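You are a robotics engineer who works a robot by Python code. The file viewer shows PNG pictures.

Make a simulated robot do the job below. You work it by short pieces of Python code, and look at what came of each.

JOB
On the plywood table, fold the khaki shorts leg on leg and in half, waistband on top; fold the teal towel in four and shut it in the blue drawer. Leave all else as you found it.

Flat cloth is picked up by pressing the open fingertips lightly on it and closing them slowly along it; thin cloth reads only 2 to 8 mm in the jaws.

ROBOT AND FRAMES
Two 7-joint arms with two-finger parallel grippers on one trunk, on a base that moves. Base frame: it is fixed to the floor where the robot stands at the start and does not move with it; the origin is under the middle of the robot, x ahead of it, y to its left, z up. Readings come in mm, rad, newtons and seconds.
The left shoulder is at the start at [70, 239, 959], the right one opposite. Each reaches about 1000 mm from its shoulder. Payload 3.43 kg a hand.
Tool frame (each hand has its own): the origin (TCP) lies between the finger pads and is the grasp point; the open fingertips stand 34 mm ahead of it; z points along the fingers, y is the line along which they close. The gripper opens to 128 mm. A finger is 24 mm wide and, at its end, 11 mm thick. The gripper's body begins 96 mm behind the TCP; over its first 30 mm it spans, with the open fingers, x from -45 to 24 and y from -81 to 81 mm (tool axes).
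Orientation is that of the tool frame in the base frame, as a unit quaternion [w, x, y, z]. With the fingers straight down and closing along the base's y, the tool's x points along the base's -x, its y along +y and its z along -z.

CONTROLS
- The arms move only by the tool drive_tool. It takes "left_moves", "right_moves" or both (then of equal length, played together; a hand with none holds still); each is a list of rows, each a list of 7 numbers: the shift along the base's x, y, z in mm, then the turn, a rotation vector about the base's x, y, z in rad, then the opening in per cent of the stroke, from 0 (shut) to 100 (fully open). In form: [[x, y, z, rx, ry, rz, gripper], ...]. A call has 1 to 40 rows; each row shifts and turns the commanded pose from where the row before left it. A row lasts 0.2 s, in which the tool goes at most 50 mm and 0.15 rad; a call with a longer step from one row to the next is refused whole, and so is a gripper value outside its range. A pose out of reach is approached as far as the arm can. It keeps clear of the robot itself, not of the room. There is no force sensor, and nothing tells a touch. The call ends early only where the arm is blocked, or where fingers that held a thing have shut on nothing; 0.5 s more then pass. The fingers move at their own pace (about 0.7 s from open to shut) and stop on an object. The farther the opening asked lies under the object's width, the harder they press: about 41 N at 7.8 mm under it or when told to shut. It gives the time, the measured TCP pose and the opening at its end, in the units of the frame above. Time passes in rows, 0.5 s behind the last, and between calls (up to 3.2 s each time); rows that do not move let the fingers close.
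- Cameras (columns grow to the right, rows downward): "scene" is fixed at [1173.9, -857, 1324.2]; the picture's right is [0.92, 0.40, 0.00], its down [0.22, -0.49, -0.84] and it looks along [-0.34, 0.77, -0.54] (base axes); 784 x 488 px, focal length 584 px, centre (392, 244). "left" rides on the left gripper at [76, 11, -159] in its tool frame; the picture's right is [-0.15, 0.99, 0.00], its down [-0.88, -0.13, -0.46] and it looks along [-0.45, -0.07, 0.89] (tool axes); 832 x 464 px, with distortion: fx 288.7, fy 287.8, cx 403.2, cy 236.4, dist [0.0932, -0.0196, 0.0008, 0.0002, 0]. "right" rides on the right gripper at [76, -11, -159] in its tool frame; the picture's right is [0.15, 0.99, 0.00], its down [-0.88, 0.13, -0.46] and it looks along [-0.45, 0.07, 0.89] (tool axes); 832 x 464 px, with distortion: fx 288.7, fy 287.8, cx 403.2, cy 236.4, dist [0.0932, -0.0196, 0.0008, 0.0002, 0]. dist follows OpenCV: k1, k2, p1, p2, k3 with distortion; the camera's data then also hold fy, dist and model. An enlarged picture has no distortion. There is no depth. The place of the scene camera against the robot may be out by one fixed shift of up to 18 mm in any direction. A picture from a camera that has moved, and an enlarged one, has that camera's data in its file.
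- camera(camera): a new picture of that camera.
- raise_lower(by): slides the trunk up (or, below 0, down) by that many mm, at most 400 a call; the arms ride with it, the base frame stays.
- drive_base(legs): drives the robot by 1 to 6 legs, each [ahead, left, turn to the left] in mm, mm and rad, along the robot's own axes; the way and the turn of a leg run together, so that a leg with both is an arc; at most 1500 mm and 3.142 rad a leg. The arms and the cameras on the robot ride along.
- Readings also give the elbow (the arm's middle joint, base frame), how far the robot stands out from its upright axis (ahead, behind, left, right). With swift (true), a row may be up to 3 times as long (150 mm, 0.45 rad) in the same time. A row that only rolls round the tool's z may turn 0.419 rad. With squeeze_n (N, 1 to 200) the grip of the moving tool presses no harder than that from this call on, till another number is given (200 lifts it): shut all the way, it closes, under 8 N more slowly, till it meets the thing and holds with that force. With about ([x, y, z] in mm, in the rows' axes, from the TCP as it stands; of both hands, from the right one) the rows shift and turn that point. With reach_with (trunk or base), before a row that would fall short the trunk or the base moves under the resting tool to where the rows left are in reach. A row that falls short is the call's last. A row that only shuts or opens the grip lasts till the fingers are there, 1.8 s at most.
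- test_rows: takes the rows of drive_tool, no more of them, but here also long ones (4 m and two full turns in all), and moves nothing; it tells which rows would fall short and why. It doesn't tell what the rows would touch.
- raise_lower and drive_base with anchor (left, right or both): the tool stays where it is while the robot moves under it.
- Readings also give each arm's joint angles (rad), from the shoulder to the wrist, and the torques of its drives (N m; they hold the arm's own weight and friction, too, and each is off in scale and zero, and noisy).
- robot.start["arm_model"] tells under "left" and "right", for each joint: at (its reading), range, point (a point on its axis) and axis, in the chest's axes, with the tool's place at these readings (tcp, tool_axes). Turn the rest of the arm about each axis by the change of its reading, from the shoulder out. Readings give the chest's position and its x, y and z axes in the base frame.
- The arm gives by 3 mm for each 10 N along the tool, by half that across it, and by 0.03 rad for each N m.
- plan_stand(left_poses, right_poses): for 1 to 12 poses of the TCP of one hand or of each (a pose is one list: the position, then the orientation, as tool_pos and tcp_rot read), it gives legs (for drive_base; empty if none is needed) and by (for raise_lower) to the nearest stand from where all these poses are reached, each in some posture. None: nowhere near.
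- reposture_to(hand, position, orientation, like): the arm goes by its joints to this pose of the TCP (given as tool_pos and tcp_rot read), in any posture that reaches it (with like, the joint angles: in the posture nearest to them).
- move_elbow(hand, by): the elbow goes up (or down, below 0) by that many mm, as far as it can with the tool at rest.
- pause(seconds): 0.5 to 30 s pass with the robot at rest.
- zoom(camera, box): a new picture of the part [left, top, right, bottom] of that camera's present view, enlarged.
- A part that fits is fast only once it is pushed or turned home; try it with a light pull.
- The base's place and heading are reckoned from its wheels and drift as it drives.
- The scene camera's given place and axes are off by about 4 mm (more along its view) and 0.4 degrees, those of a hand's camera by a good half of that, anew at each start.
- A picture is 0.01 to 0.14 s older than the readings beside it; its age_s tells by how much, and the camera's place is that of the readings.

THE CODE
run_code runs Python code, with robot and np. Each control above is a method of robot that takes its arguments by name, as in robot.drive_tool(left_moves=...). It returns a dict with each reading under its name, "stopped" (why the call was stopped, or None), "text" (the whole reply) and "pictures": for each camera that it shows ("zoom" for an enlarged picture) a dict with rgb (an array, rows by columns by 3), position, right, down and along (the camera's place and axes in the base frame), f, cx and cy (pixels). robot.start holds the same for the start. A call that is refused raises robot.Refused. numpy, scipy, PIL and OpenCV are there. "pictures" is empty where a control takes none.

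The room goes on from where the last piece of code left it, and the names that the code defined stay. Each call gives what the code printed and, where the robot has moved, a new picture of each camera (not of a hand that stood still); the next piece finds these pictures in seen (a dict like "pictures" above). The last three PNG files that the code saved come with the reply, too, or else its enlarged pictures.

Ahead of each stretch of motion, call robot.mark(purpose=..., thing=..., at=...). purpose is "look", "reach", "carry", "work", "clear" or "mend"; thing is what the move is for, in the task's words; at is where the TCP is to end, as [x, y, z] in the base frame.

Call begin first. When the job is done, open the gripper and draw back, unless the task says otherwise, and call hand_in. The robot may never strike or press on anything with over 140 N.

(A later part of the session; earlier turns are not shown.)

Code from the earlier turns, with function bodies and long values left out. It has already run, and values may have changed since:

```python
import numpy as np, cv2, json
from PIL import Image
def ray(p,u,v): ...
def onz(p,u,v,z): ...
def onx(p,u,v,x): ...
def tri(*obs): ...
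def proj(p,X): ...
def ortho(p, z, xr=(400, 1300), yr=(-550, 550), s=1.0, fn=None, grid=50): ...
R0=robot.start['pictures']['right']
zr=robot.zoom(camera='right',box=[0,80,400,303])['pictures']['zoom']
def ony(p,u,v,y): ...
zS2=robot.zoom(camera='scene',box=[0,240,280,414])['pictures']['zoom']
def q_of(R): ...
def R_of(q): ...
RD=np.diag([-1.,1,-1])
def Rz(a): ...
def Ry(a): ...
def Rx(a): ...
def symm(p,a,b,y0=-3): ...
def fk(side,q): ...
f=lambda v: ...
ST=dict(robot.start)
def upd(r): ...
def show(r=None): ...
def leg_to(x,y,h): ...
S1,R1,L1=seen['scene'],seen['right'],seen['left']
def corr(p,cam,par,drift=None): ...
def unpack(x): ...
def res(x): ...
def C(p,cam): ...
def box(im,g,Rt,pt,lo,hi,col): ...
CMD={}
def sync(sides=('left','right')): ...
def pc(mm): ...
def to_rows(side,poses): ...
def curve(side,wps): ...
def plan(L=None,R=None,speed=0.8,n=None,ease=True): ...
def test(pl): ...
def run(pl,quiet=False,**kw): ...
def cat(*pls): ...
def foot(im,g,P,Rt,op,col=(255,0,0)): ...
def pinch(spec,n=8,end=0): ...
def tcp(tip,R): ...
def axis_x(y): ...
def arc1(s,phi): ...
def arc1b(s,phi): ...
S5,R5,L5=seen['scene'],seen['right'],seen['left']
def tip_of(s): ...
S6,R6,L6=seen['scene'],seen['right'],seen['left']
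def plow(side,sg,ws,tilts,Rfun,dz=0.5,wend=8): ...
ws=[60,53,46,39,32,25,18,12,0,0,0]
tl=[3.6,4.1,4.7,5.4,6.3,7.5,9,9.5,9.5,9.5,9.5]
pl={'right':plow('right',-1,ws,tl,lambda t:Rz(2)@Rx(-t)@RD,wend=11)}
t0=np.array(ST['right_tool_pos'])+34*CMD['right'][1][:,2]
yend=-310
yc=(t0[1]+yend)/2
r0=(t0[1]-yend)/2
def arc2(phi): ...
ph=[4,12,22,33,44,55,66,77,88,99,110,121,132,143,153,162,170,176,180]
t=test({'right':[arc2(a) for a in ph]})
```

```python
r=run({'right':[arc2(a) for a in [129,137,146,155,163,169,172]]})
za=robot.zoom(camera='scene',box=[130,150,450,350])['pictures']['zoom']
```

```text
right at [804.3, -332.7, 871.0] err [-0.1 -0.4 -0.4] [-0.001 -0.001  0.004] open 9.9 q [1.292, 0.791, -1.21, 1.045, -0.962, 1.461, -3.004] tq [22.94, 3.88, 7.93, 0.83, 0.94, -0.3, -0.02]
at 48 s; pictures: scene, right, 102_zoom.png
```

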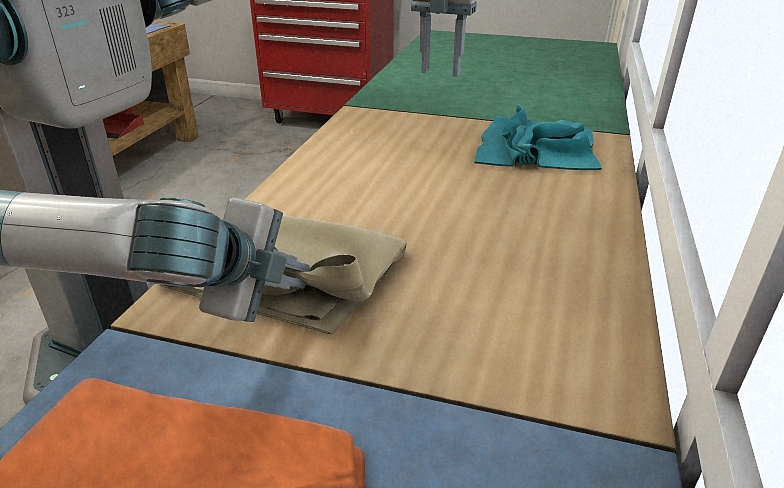

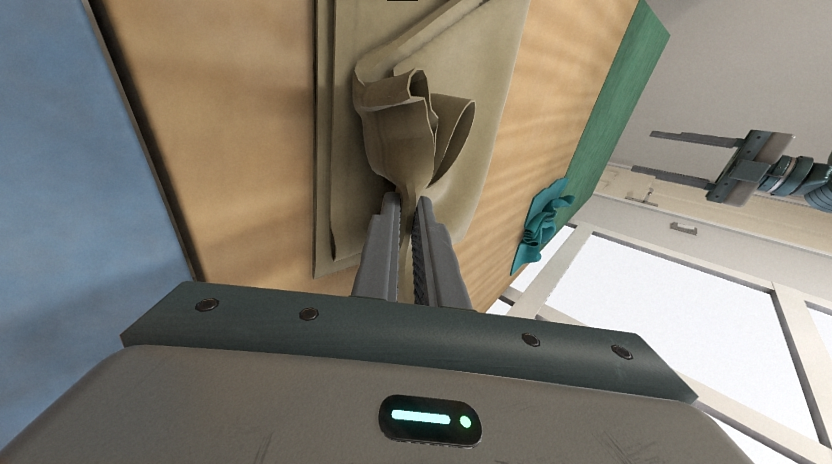

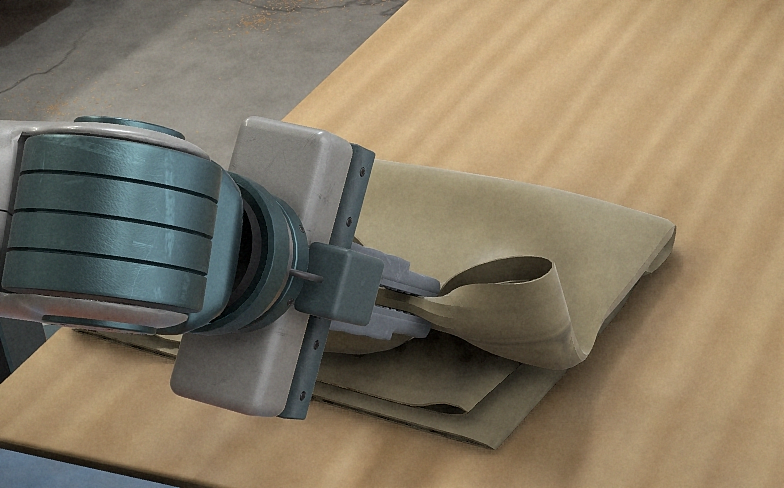

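```python
R=Rz(1)@Rx(48)@RD
tip=np.array([803.5,-313,836.])
F=tip-5*R[:,1]
print(R[:,1],R[:,2])
rows=[(tcp([803.5,-311,842],R),R,0.),(tcp(tip,R),R,0.)]
for w in (22,36,50,56):
    rows.append((F-34*R[:,2]+w/2*R[:,1],R,pc(w)))
pl={'right':rows};t=test(pl)
if 'every row' in t['text']:
    r=run(pl)
    za=robot.zoom(camera='scene',box=[130,150,450,350])['pictures']['zoom']
```

```text
[-0.0117  0.669   0.7431] [-0.013   0.743  -0.6691]
6 rows: every row is in reach
right at [803.6, -323.1, 875.0] err [-0.1 -0.2 -0.8] [0.001 0.005 0.005] open 56.2 q [1.304, 0.796, -1.218, 1.101, -0.993, 1.431, -2.937] tq [23.32, 4.48, 9.19, 1.05, 0.94, -0.39, -0.01]
at 50 s; pictures: scene, right, 106_zoom.png
```

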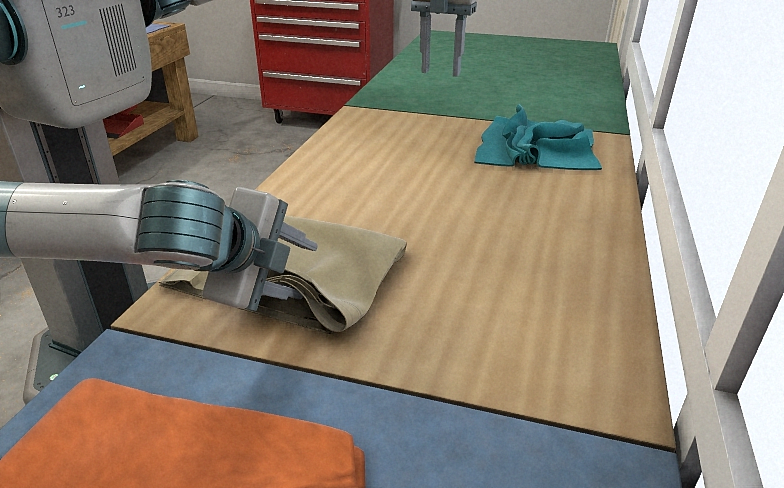

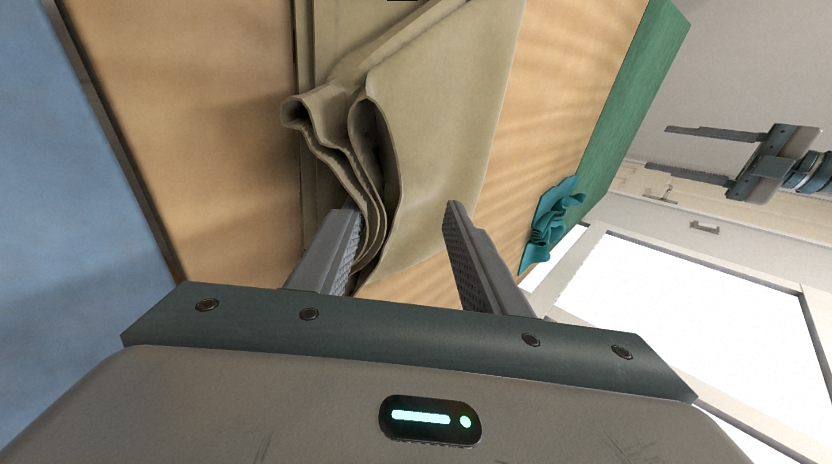

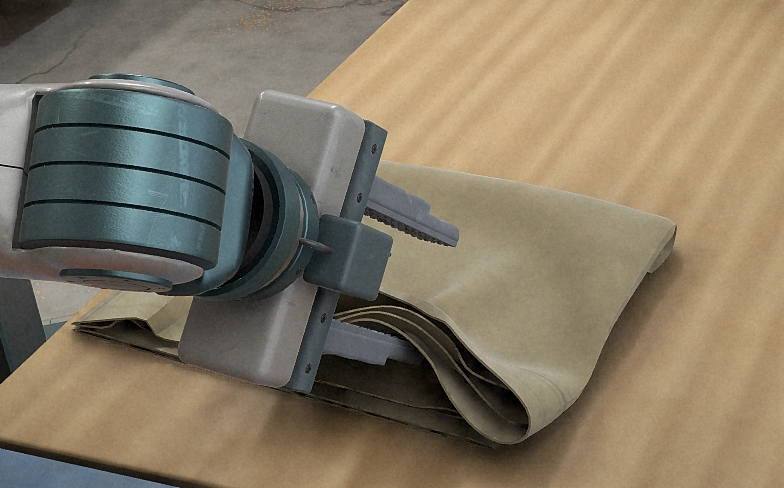

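```python
p=CMD['right'][0]
pl=plan(R=[(p+[0,-30,-4],Rz(-1)@Rx(45)@RD,pc(56)),(p+[-2,-62,0],Rz(-4)@Rx(40)@RD,pc(56)),(p+[-25,-68,60],Rz(-20)@Rx(25)@RD,pc(56)),([730,-330,1020],Rz(-45)@Rx(5)@RD,pc(56))],speed=0.7)
t=test(pl)
robot.mark(purpose='clear',thing='khaki shorts',at=[730,-330,1020])
if 'every row' in t['text']:
    r=run(pl)
    za=robot.zoom(camera='scene',box=[130,170,450,370])['pictures']['zoom']
```

```text
12 rows: every row is in reach
right at [729.2, -330.7, 1020.0] err [-0.8 -0.7  0. ] [ 0.001 -0.001  0.001] open 56.2 q [1.784, 0.822, -1.464, 1.62, -1.414, 1.731, -1.538] tq [21.18, -2.36, 9.34, -1.94, 0.21, -0.23, 0.0]
at 53 s; pictures: scene, right, 110_zoom.png
```

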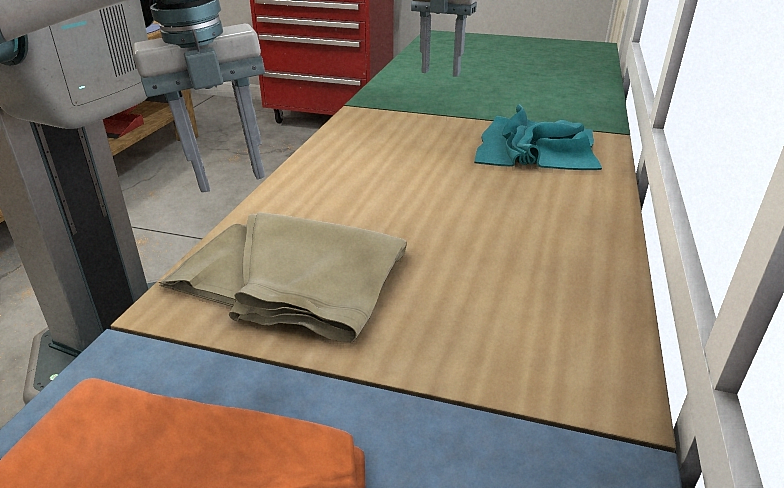

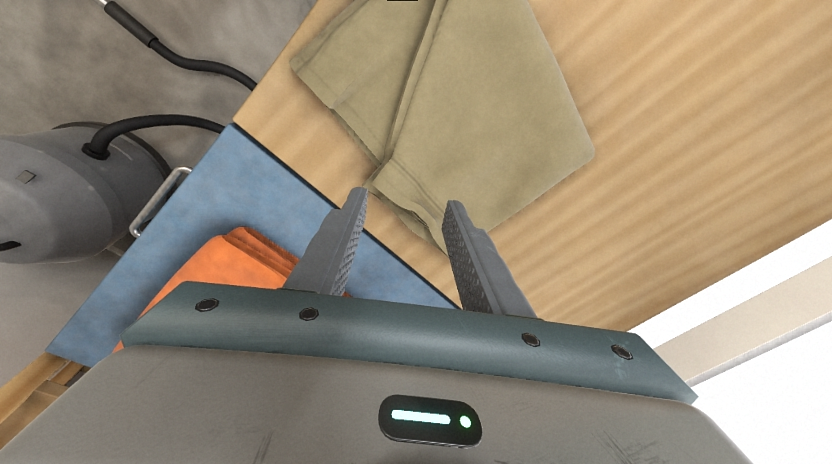

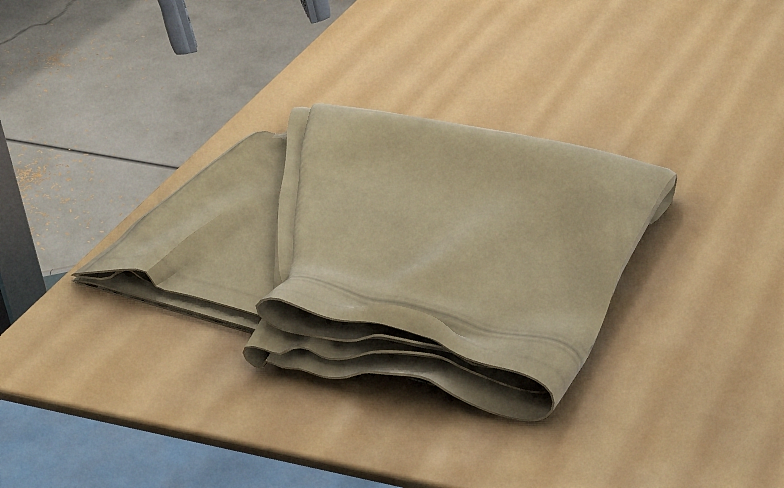

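```python
S8,R8=seen['scene'],seen['right']
zr8=robot.zoom(camera='right',box=[260,0,640,290])['pictures']['zoom']
a=ortho(C(zr8,'r'),812,xr=(540,1000),yr=(-460,-40),s=2,fn='oR.png')
zh=robot.zoom(camera='right',box=[0,60,300,380])['pictures']['zoom']
Image.fromarray(zh['rgb']).save('zh.png')
print('waist near corner top',tri((C(za,'s'),258,305),(C(R8,'r'),373,181)))
print('fold far',tri((C(za,'s'),676,176),(C(R8,'r'),594,155)))
print('hem near',tri((C(za,'s'),73,277),(C(R8,'r'),290,64)))
```

```text
waist near corner top (array([ 740. , -362.1,  836.5]), [2.4, 2.4])
fold far (array([ 890.9, -126.2,  820.9]), [1.8, 1.8])
hem near (array([ 598.1, -355.9,  809.4]), [2.5, 2.5])
at 53 s; pictures: oR.png, zh.png
```

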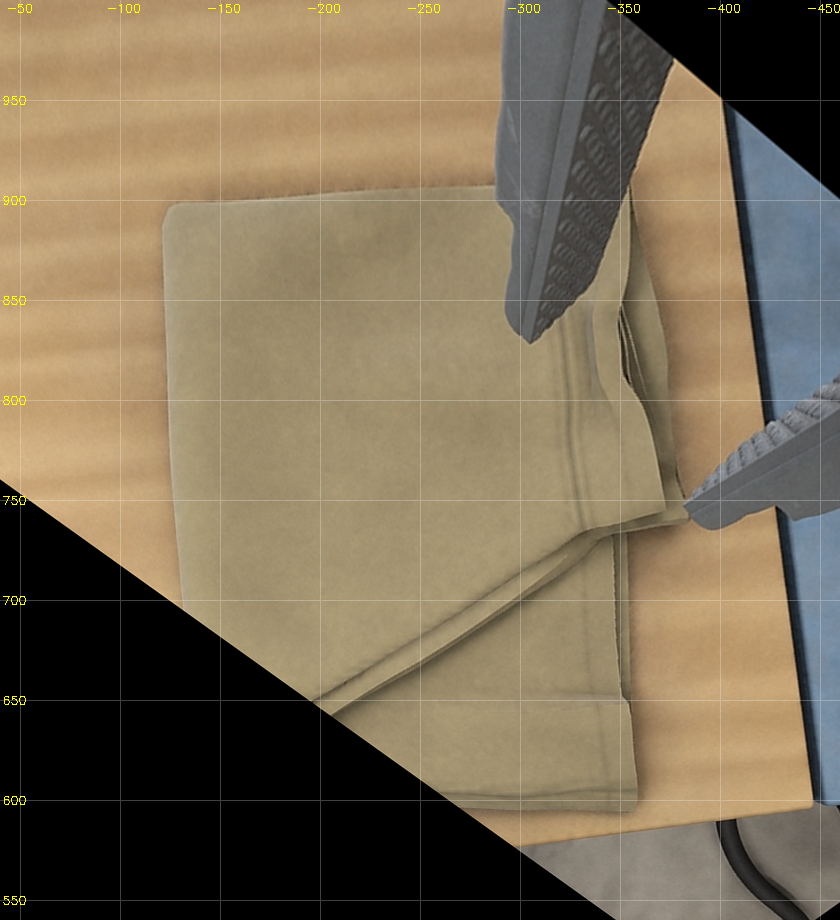

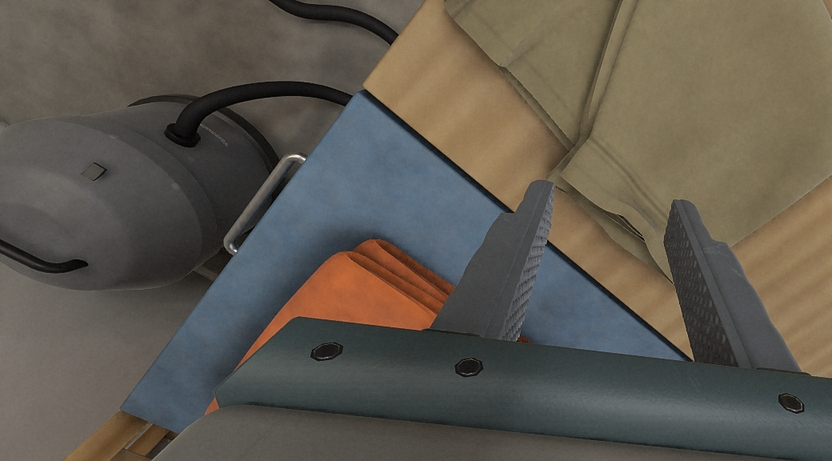

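```python
print('handle near',tri((C(zr,'r'),436,148),(C(zh,'r'),291,158)))
print('handle far',tri((C(zr,'r'),217,147),(C(zh,'r'),228,246)))
print('blue top far corner',onz(C(zh,'r'),122,411,795).round(),'near',onz(C(zh,'r'),363,92,795).round())
print('blue corner',tri((C(zS2,'s'),300,251),(C(zh,'r'),362,92)))
g=C(R5,'r')
print('hose',[onz(g,*uv,18).round() for uv in[(75,260),(120,240),(160,208),(205,200),(243,220),(235,250),(185,282)]])
g=C(R6,'r');print('wand',[onz(g,*uv,18).round() for uv in[(119,209),(131,236),(250,223),(283,222)]])
print('hose port',tri((C(zh,'r'),183,137),(C(R0,'r'),150,0)))
a=ortho(C(R0,'r'),15,xr=(-300,900),yr=(-1500,-200),s=0.7,fn='o1.png',grid=100)
a=ortho(C(R6,'r'),15,xr=(-600,900),yr=(-1500,0),s=0.6,fn='o2.png',grid=100)
a=ortho(C(L1,'l'),806,xr=(820,1200),yr=(200,600),s=2,fn='o3.png')
```

```text
handle near (array([ 578.1, -618.1,  675.7]), [5.6, 5.6])
handle far (array([ 599.8, -770. ,  674.7]), [4.1, 4.1])
blue top far corner [ 660. -931.  795.] near [ 598. -457.  795.]
blue corner (array([ 599.1, -454.3,  800.9]), [0.9, 0.9])
hose [array([ 204., -782.,   18.]), array([ 292., -738.,   18.]), array([ 385., -654.,   18.]), array([ 483., -637.,   18.]), array([ 567., -709.,   18.]), array([ 534., -813.,   18.]), array([ 396., -903.,   18.])]
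wand [array([-332., -796.,   18.]), array([-324., -901.,   18.]), array([  90., -794.,   18.]), array([ 207., -775.,   18.])]
hose port (array([ 408.6, -868.9,  410.2]), [26.6, 26.6])
at 53 s; pictures: o1.png, o2.png, o3.png
```

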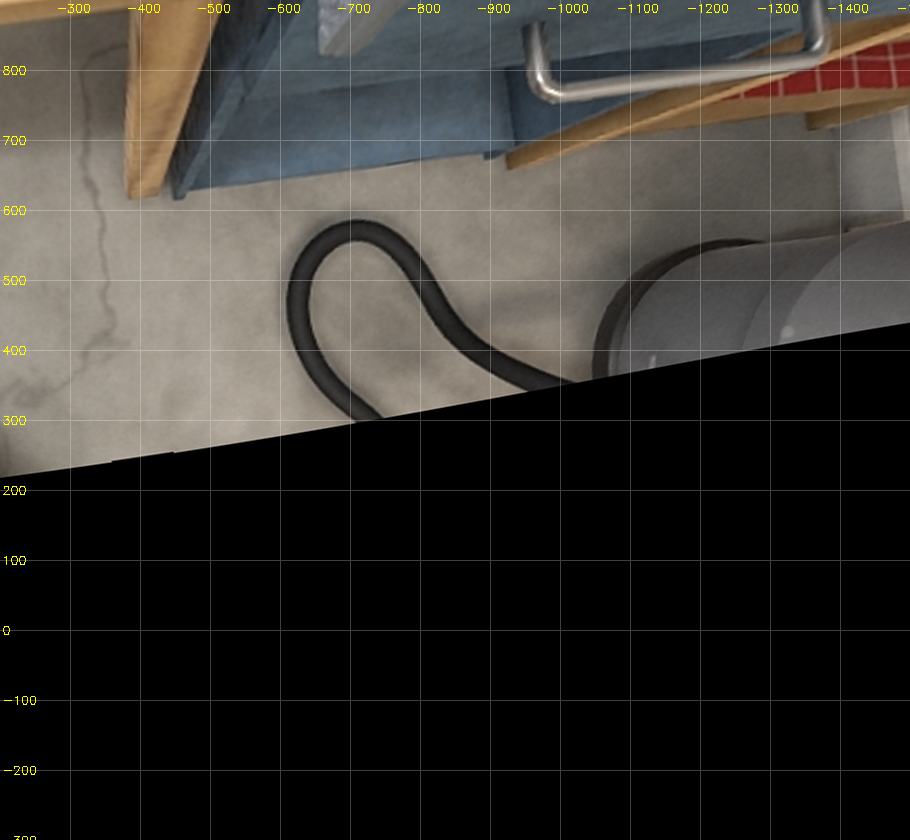

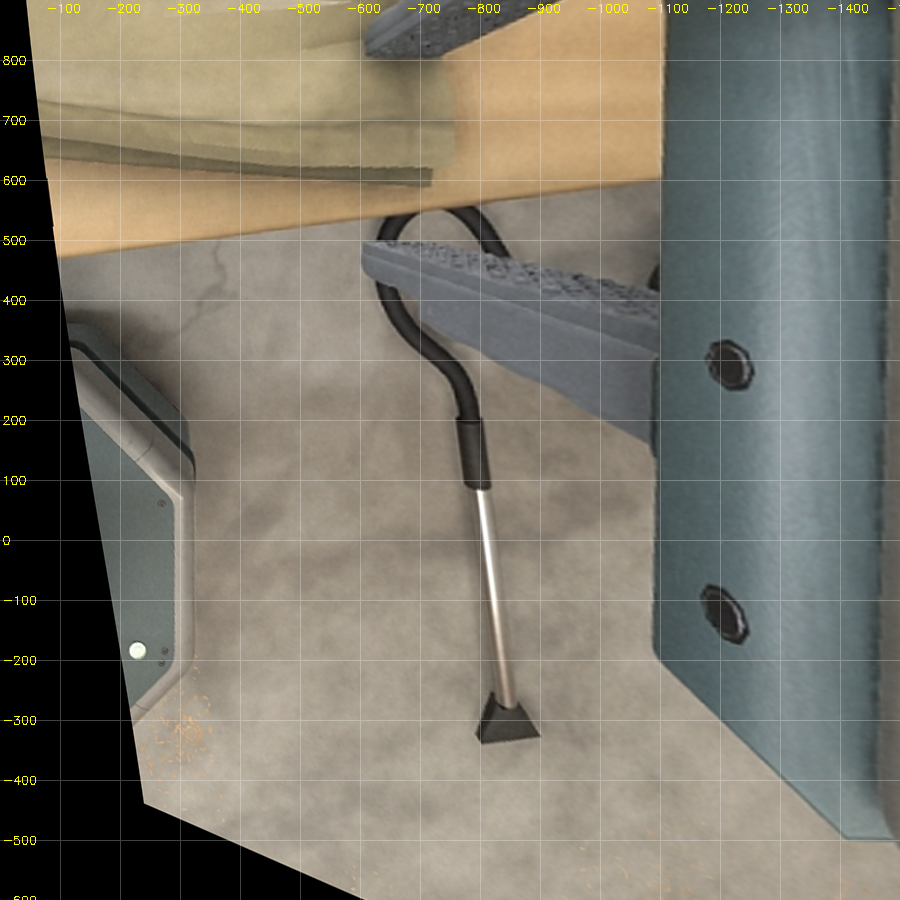

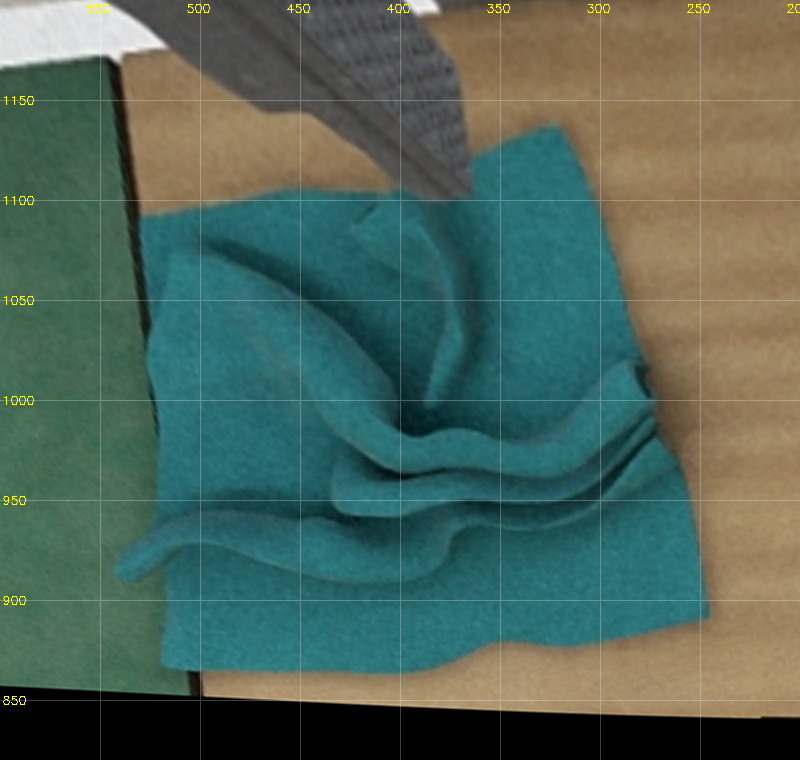

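```python
robot.mark(purpose='reach',thing='teal towel',at=[910,268,838])
r=robot.drive_base(legs=[leg_to(320,135,0.0)]);show(r);sync()
```

```text
left [995.5, 551.4, 968.9] [0.002, 0.696, 0.718, -0.003] open 59.8 q [1.965, 0.862, -1.925, 1.408, 1.829, -1.559, -1.035] tq [25.19, -6.33, 10.25, -1.77, 0.0, 0.06, 0.14] elb [677.0, 685.0, 1205.0]
right [963.1, -158.4, 1019.6] [0.016, 0.382, 0.923, 0.04] open 56.2 q [1.785, 0.826, -1.464, 1.625, -1.414, 1.733, -1.534] tq [21.51, 0.0, 9.73, -1.38, 0.24, -0.26, -0.03] elb [696.0, -392.0, 1169.0]
base [319.7, 139.9, -0.008] chest [329.5, 144.8, 1098.4] t 54.5
at 54 s; pictures: scene, right, left
```

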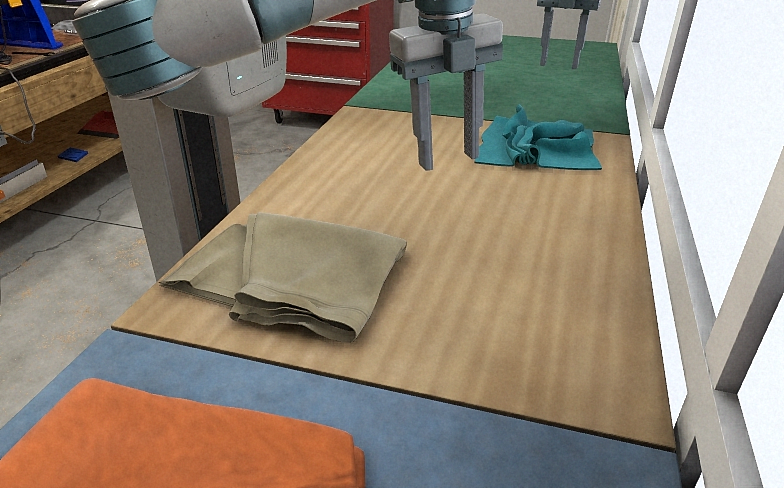

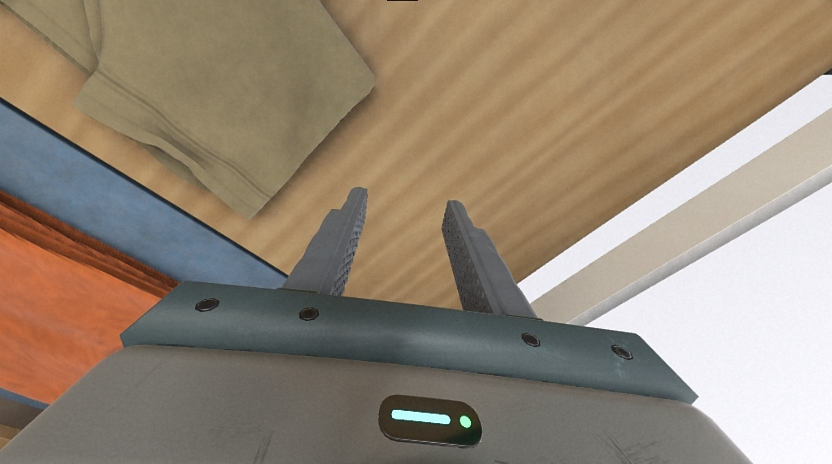

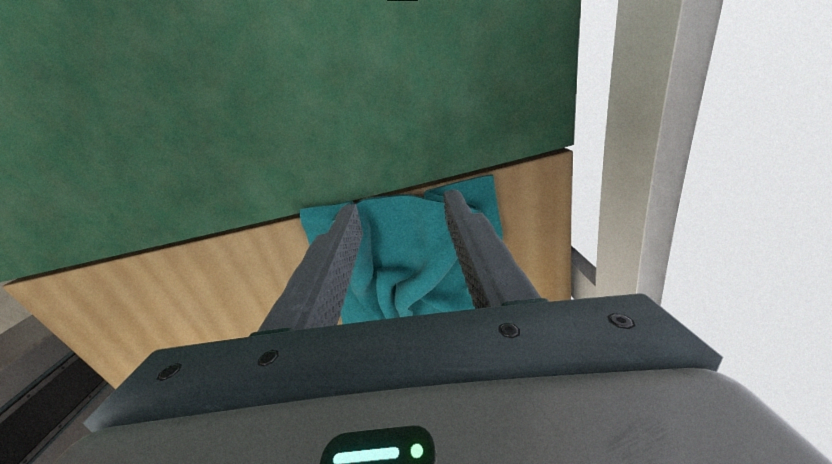

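```python
S9,R9,L9=seen['scene'],seen['right'],seen['left']
print('B',onz(C(L9,'l'),300,209,806).round(1),'D',onz(C(L9,'l'),493,175,806).round(1),'t_fl',onz(C(L9,'l'),571,151,800).round(1),'t_nl',onz(C(L9,'l'),3,285,800).round(1))
print('shorts fold',onz(C(R9,'r'),376,81,818).round(1))
# tool frames: lean so that the outer finger (base -y side) is lower
def RA(t,yaw=11): return Rz(yaw)@Rx(t)@Rz(-180)@RD
def RC(t,yaw=19): return Rz(yaw)@Rx(t)@RD
print(RA(4.5)[:,1],RC(4.5)[:,1])
pl=plan(L=[([1030,490,985],Rz(-35)@RD,pc(54)),([1075,425,975],RC(0),pc(46))],R=[([925,130,960],Rz(-125)@RD,pc(52)),([910,262,880],RA(4.5),pc(50))])
t=test(pl)
```

```text
B [870.3 515.1 806. ] D [1094.9  530.   806. ] t_fl [1177.   543.8  800. ] t_nl [479.1 451.7 800. ]
shorts fold [ 893.  -122.8  818. ]
[ 0.1902 -0.9786 -0.0785] [-0.3246  0.9426  0.0785]
21 rows: every row is in reach
at 54 s; pictures: scene
```

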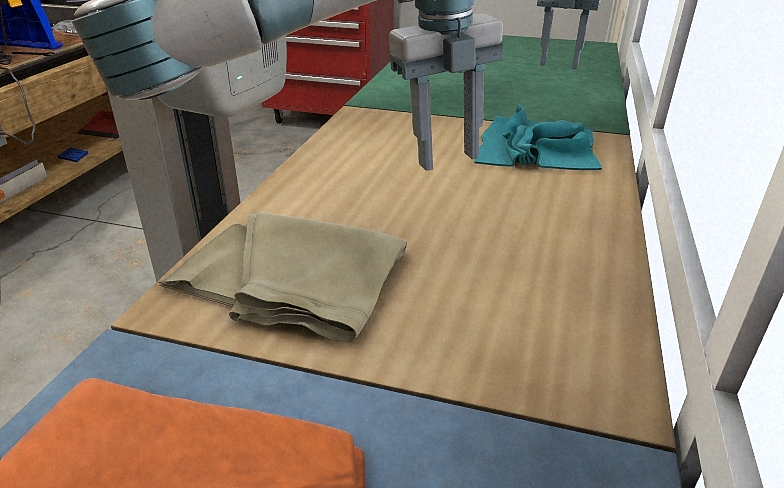

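```python
r=run(pl)
zb=robot.zoom(camera='right',box=[250,60,560,290])['pictures']['zoom']
PA=tcp([912,267,803],RA(4.5))
im=zb['rgb'].copy();foot(im,C(zb,'r'),PA,RA(4.5),50);Image.fromarray(im).save('zr.png')
```

```text
left at [1073.2, 424.3, 977.2] err [-1.8 -0.7  2.2] [ 0.    -0.002  0.002] open 46.7 q [1.955, 0.508, -2.03, 1.112, 1.981, -1.489, 0.848] tq [29.0, -2.38, 9.08, -3.36, 0.14, 0.16, 0.16]
right at [909.0, 260.5, 880.6] err [-1.  -1.5  0.6] [-0.002  0.002 -0.002] open 50.2 q [1.677, 0.038, -1.665, 1.452, -1.431, 1.422, 1.206] tq [24.42, 1.81, 9.57, -2.06, 0.27, -0.26, -0.06]
at 60 s; pictures: scene, right, left, zr.png
```

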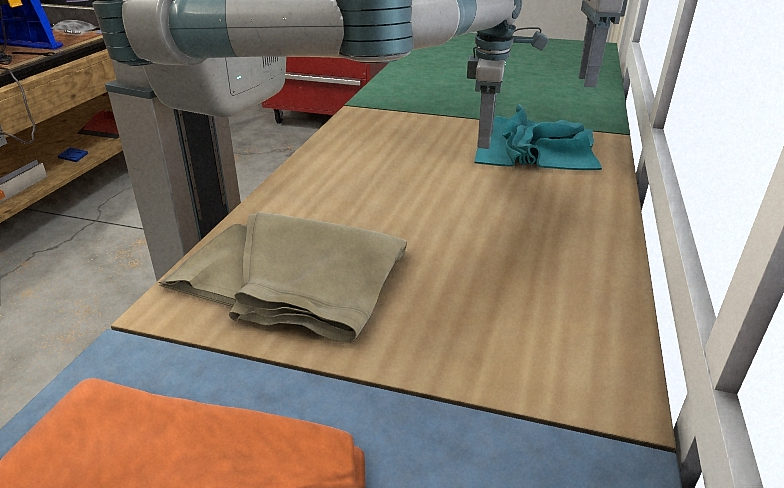

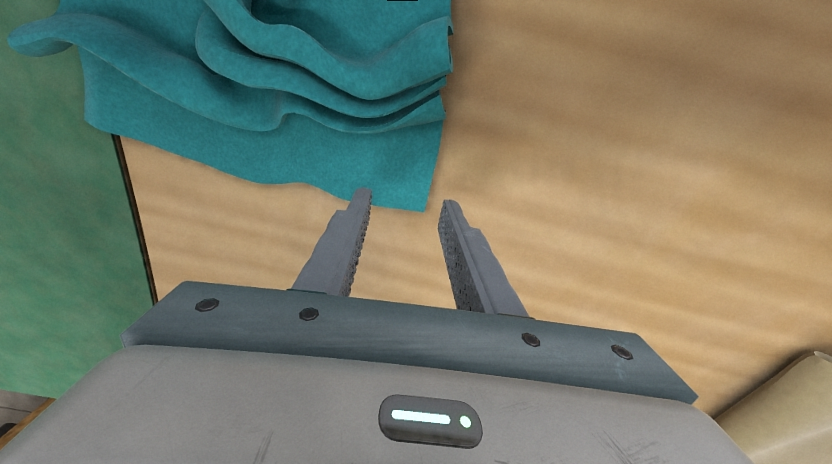

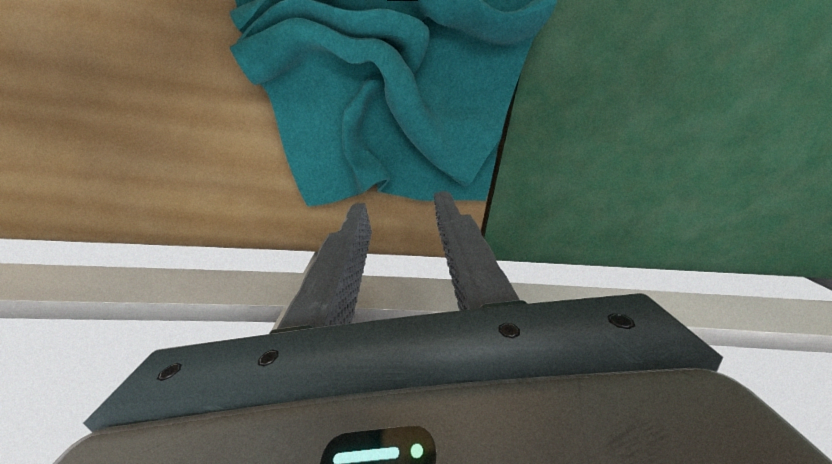

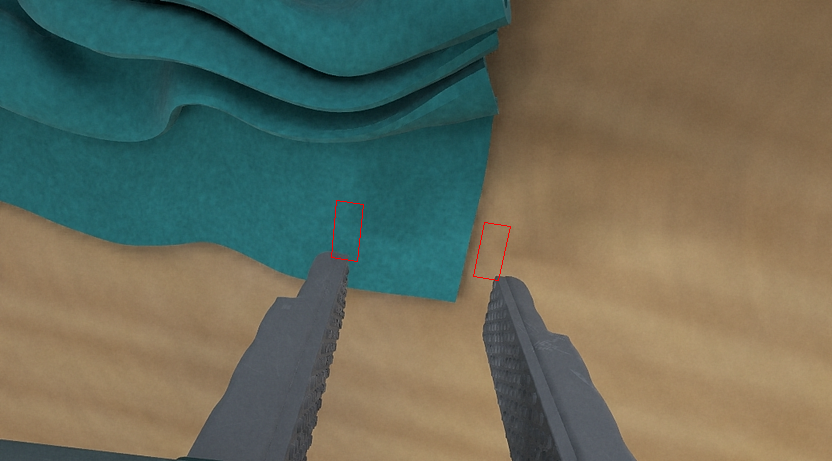

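```python
robot.mark(purpose='reach',thing='teal towel',at=[913,264,836])
a=plan(R=[(tcp([913,267,802],RA(4.5)),RA(4.5),pc(50))],n=3)
sv=dict(CMD);CMD['right']=a['right'][-1]
b={'right':[a['right'][-1]]+plow('right',-1,[45,39,33,27,21,15,9,0,0,0],[5,5.5,6.2,7,8,9,9,9,9,9],RA,wend=12)}
CMD.update(sv)
r=run(cat(a,b))
za=robot.zoom(camera='scene',box=[455,110,575,185])['pictures']['zoom']
zb=robot.zoom(camera='right',box=[280,100,540,264])['pictures']['zoom']
```

```text
right at [909.4, 278.7, 838.4] err [-1.  -1.7  1.3] [-0.002  0.001 -0.001] open 5.1 q [1.595, 0.037, -1.672, 1.435, -1.478, 1.328, 1.192] tq [22.83, 1.3, 8.72, -1.29, 0.15, -0.23, -0.07]
at 63 s; pictures: scene, right, 122_zoom.png, 123_zoom.png
```

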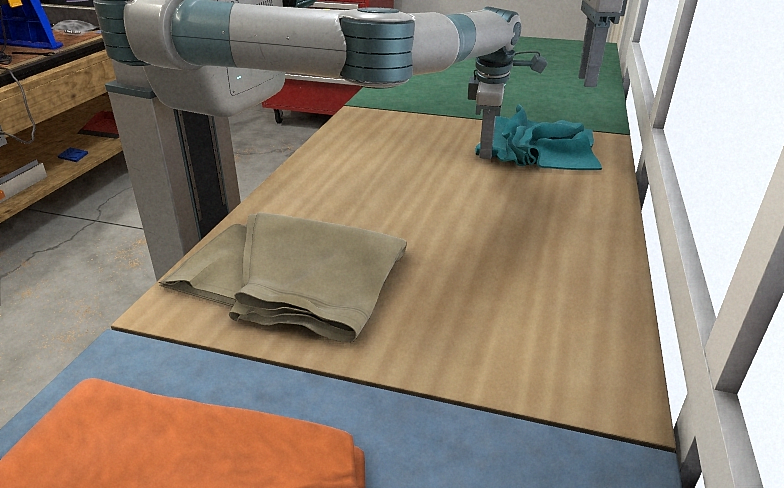

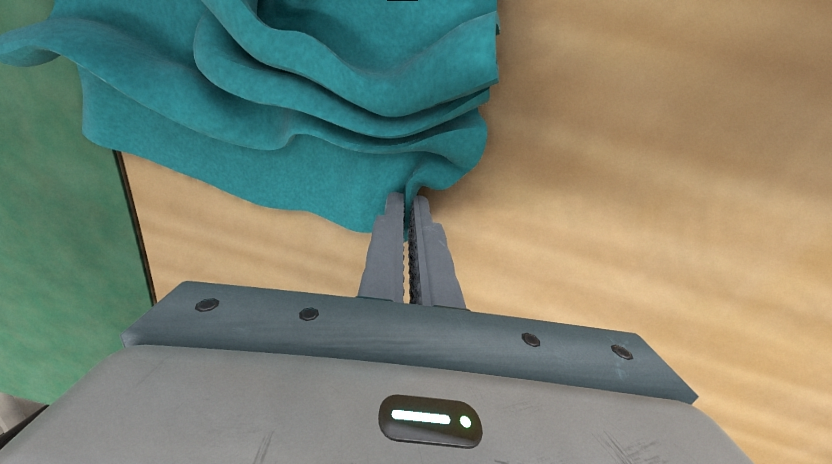

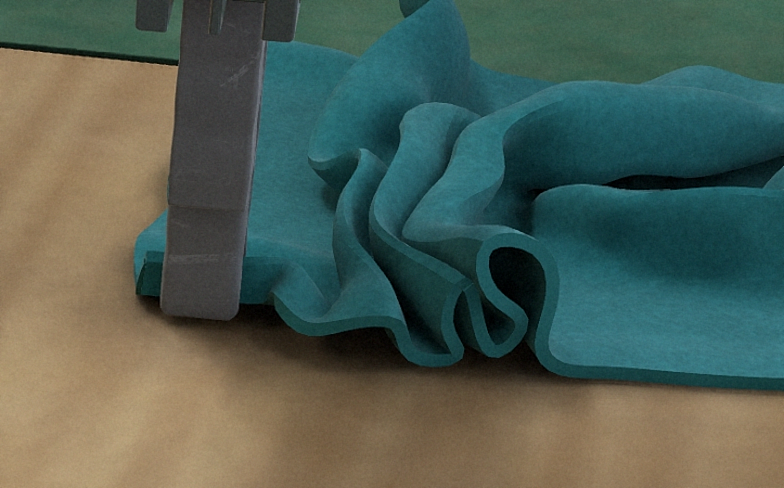

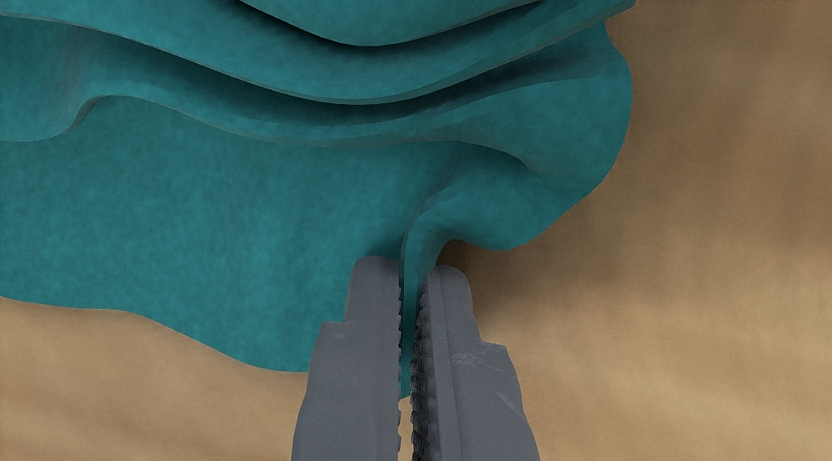

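```python
robot.mark(purpose='reach',thing='teal towel',at=[1111,329,836])
pl=plan(L=[([1090,385,945],RC(2),pc(46)),([1110,328,882],RC(4.5),pc(46))],R=[([872,272,858],RA(5),0),([825,258,868],RA(0,14),0)],n=7)
t=test(pl)
if 'every row' in t['text']:
    r=run(pl)
    zb=robot.zoom(camera='left',box=[250,60,560,290])['pictures']['zoom']
    PC=tcp([1113,331,803],RC(4.5))
    im=zb['rgb'].copy();foot(im,C(zb,'l'),PC,RC(4.5),46);Image.fromarray(im).save('zl.png')
```

```text
7 rows: every row is in reach
left at [1108.5, 327.4, 883.6] err [-1.5 -0.6  1.6] [-0.004  0.     0.002] open 46.7 q [1.778, 0.251, -2.046, 0.885, 1.95, -1.443, 0.888] tq [31.81, -0.44, 7.57, -3.7, -0.01, 0.16, 0.07]
right at [823.7, 256.5, 868.6] err [-1.3 -1.5  0.6] [-0.004  0.001  0.002] open 4.8 q [1.7, 0.028, -1.696, 1.71, -1.461, 1.436, 1.415] tq [21.96, 1.85, 9.6, -1.98, 0.23, -0.19, -0.08]
at 65 s; pictures: scene, right, left, zl.png
```

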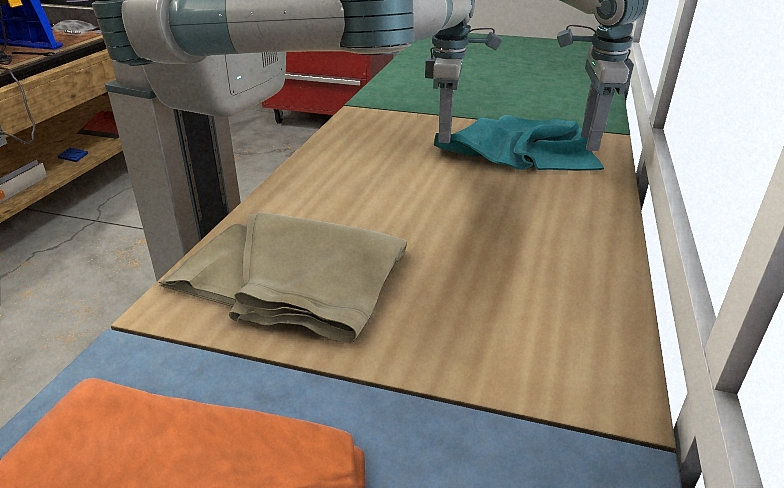

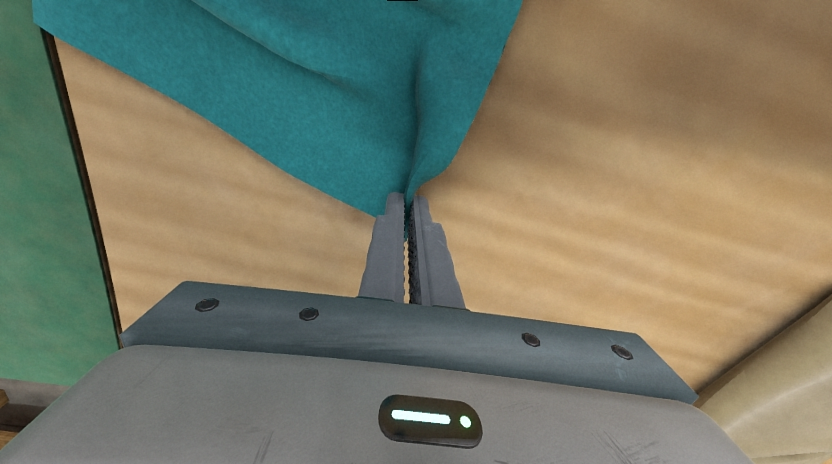

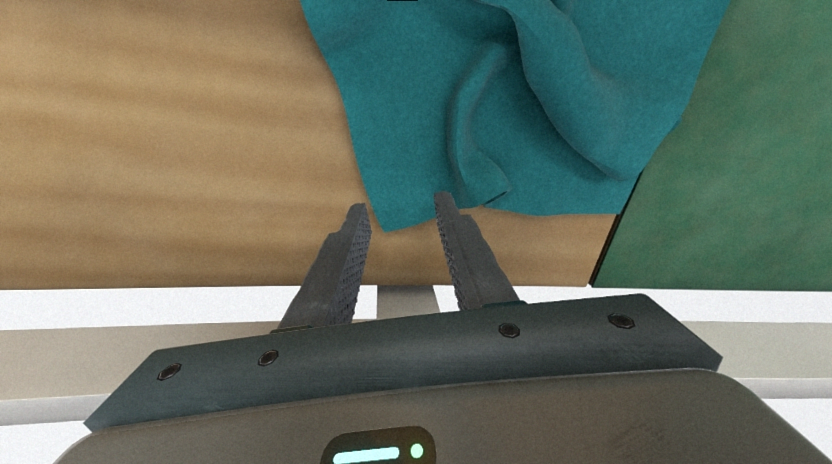

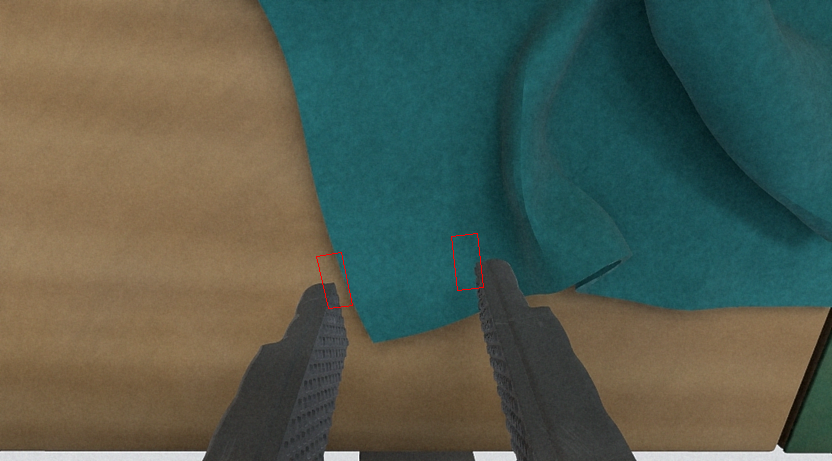

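```python
g=C(zb,'l');c0=onz(g,375,341,806);c1=onz(g,322,200,806);e1=(c0-c1)/np.linalg.norm(c0-c1);e2=np.cross([0,0,1],e1)
yawC=np.degrees(np.arctan2(e1[1],e1[0]));print(c0,yawC)
RC2=lambda t:RC(t,yawC)
tipC=c0-22*e1+18*e2+[1.5,0.6,0];tipC[2]=800.5
a=plan(L=[(tcp(tipC,RC2(4.5)),RC2(4.5),pc(50))],n=3)
sv=dict(CMD);CMD['left']=a['left'][-1]
b={'left':[a['left'][-1]]+plow('left',1,[45,39,33,27,21,15,9,0,0,0],[5,5.5,6.2,7,8,9,9,9,9,9],RC2,wend=10)}
CMD.update(sv)
r=run(cat(a,b))
za=robot.zoom(camera='scene',box=[420,100,630,200])['pictures']['zoom']
```

```text
[1145.4316  325.2335  806.    ] 27.729697144902858
left at [1111.2, 343.3, 837.6] err [-1.1 -1.2  1.8] [-0.003  0.004 -0.001] open 5.0 q [1.71, 0.197, -2.115, 0.763, 1.962, -1.457, 0.97] tq [30.9, 0.28, 6.1, -4.14, 0.0, -0.28, 0.2]
at 69 s; pictures: scene, left, 130_zoom.png
```

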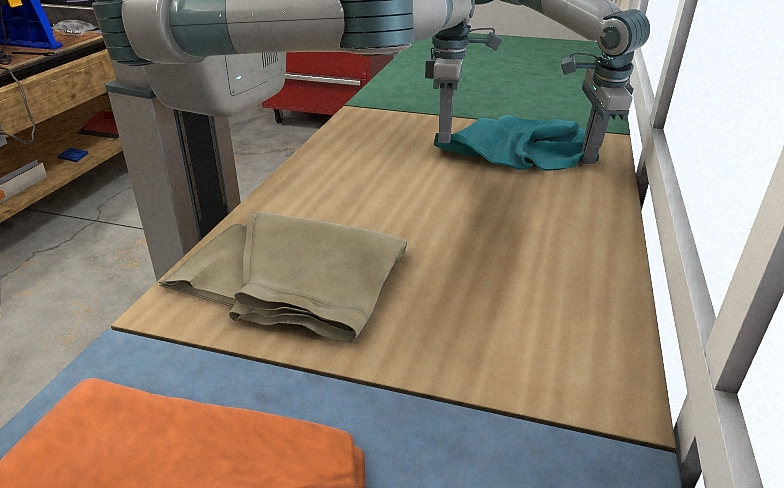

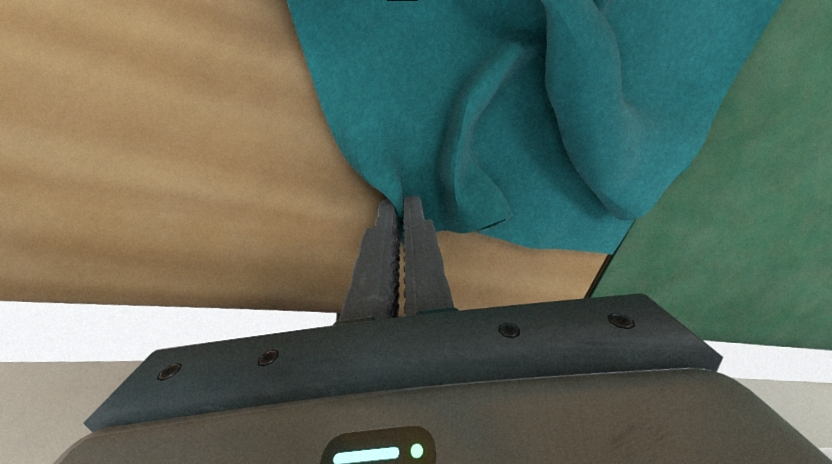

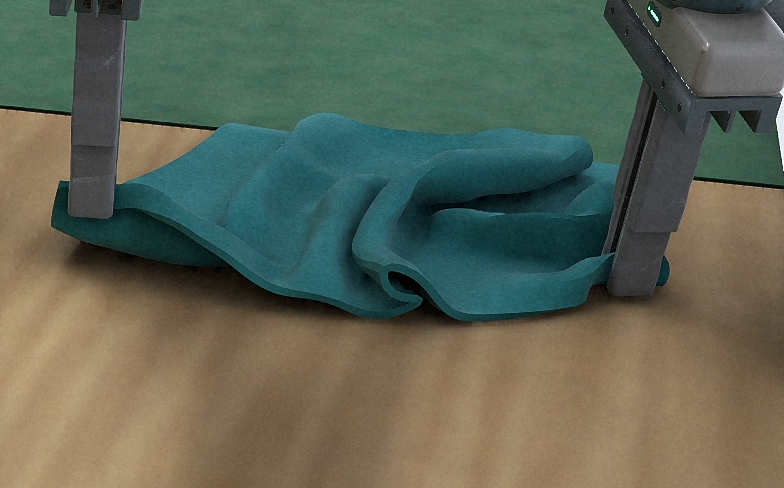

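```python
def pair(cx,cy,z,head,dist,tilt=0,yl=None,yr=None):
    u=np.array([np.cos(np.radians(head)),np.sin(np.radians(head)),0])
    c=np.array([cx,cy,z],float)
    Rl=RC(tilt,head if yl is None else yl);Rr=RA(tilt,head if yr is None else yr)
    return (tcp(c+u*dist/2,Rl),Rl,0.),(tcp(c-u*dist/2,Rr),Rr,0.)
W=[pair(958,295,900,22,325,3,yl=28),pair(925,255,1030,48,355,0),pair(870,200,1130,90,375,0)]
pl=plan(L=[w[0] for w in W],R=[w[1] for w in W],speed=0.75)
t=test(pl)
robot.mark(purpose='work',thing='teal towel',at=[870,12,1164])
if 'every row' in t['text']:
    r=run(pl)
    za=robot.zoom(camera='scene',box=[340,0,660,200])['pictures']['zoom']
```

```text
15 rows: every row is in reach
left at [869.1, 386.3, 1164.8] err [-0.9 -1.2  0.8] [-0.001  0.004 -0.003] open 4.8 q [2.519, 0.646, -2.159, 1.688, 2.285, -1.576, 2.391] tq [18.94, -7.39, 8.01, -5.85, -0.05, 0.0, 0.16]
right at [869.2, 10.2, 1163.6] err [-0.8 -2.3 -0.4] [-0.003 -0.003  0.   ] open 4.3 q [2.155, 0.511, -1.592, 1.649, -1.044, 1.787, -0.386] tq [20.49, -1.5, 8.52, -4.0, 0.14, -0.16, -0.09]
at 73 s; pictures: scene, right, left, 134_zoom.png
```

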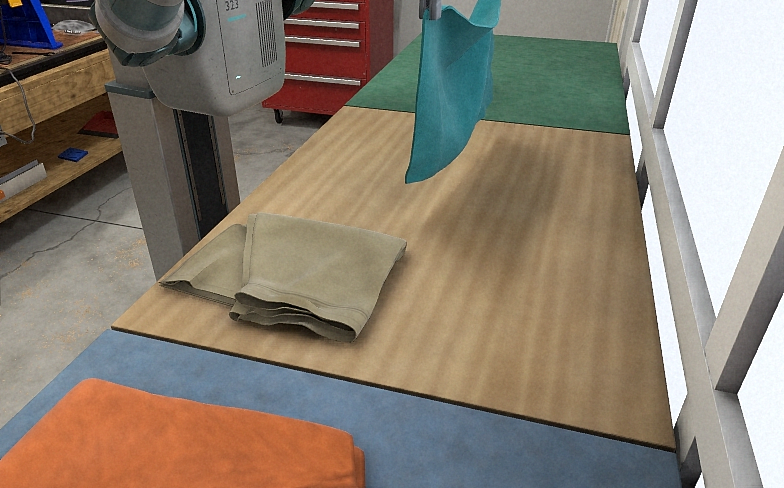

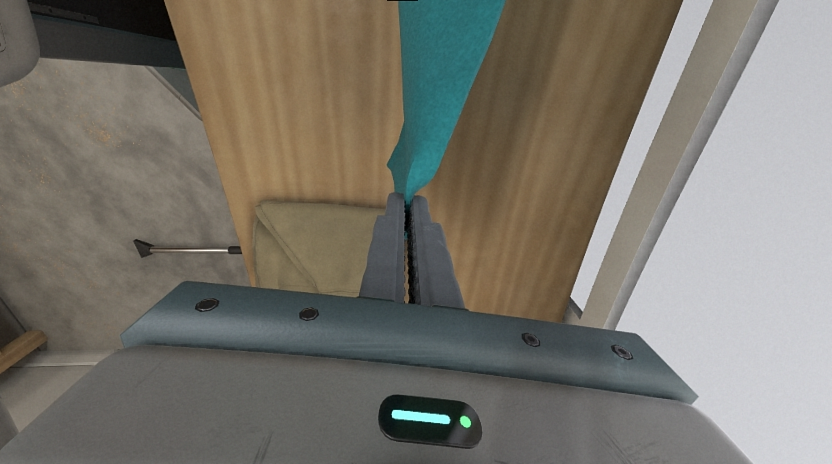

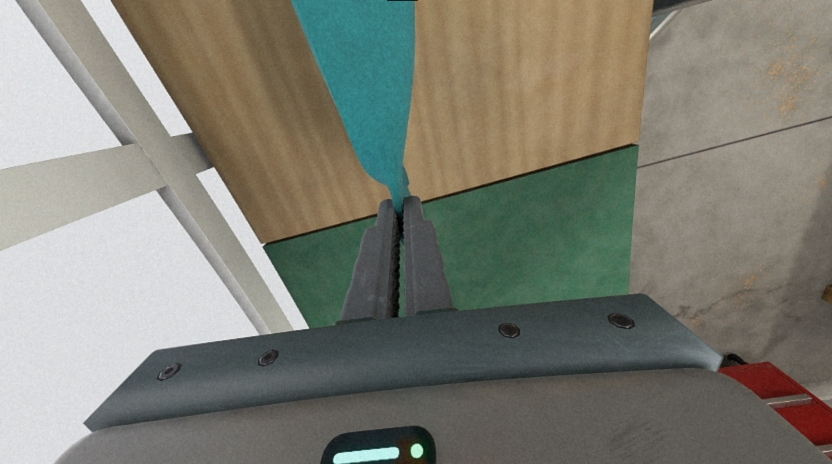

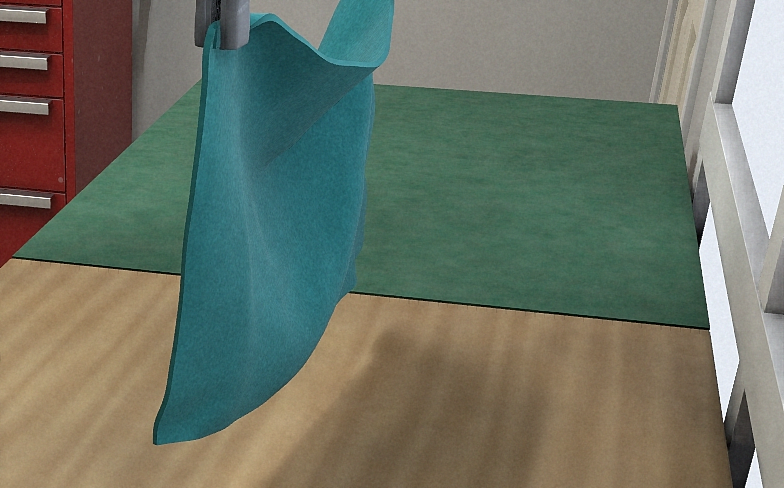

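```python
S10,R10,L10=seen['scene'],seen['right'],seen['left']
g=C(za,'s')
for y in(150,200,230):print('mid',ony(g,375,64,y).round())
print('corner',tri((g,157,443),(C(R10,'r'),387,165)),ony(g,157,443,-5).round())
print('far corner',tri((g,355,285),(C(L10,'l'),404,165)))
print('top corner',ony(g,205,35,-10).round())
for uv in[(270,16),(320,55),(375,64),(392,20)]:
    print(uv,[ony(g,*uv,y).round() for y in (60,120,200,280,340)])
im=za['rgb'].copy()
for s in('left','right'):foot(im,g,ST[s+'_tool_pos'],R_of(ST[s+'_tcp_rot']),5)
print(onz(C(R10,'r'),503,0,1085).round(),onz(C(L10,'l'),291,0,1085).round())
```

```text
mid [ 929.  150. 1096.]
mid [ 916.  200. 1085.]
mid [ 909.  230. 1079.]
corner (array([847. , -26.7, 873.5]), [1.5, 1.5]) [837.  -5. 862.]
far corner (array([865.5, 422. , 838.3]), [4.1, 4.1])
top corner [ 865.  -10. 1138.]
(270, 16) [array([ 881.,   60., 1139.]), array([ 862.,  120., 1127.]), array([ 836.,  200., 1111.]), array([ 809.,  280., 1096.]), array([ 790.,  340., 1084.])]
(320, 55) [array([ 916.,   60., 1118.]), array([ 898.,  120., 1105.]), array([ 875.,  200., 1088.]), array([ 852.,  280., 1071.]), array([ 835.,  340., 1058.])]
(375, 64) [array([ 951.,   60., 1116.]), array([ 936.,  120., 1103.]), array([ 916.,  200., 1085.]), array([ 896.,  280., 1068.]), array([ 881.,  340., 1055.])]
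(392, 20) [array([ 959.,   60., 1142.]), array([ 945.,  120., 1131.]), array([ 925.,  200., 1116.]), array([ 906.,  280., 1101.]), array([ 892.,  340., 1089.])]
[ 912.  140. 1085.] [ 918.  255. 1085.]
at 73 s; pictures: none, as the robot has not moved
```

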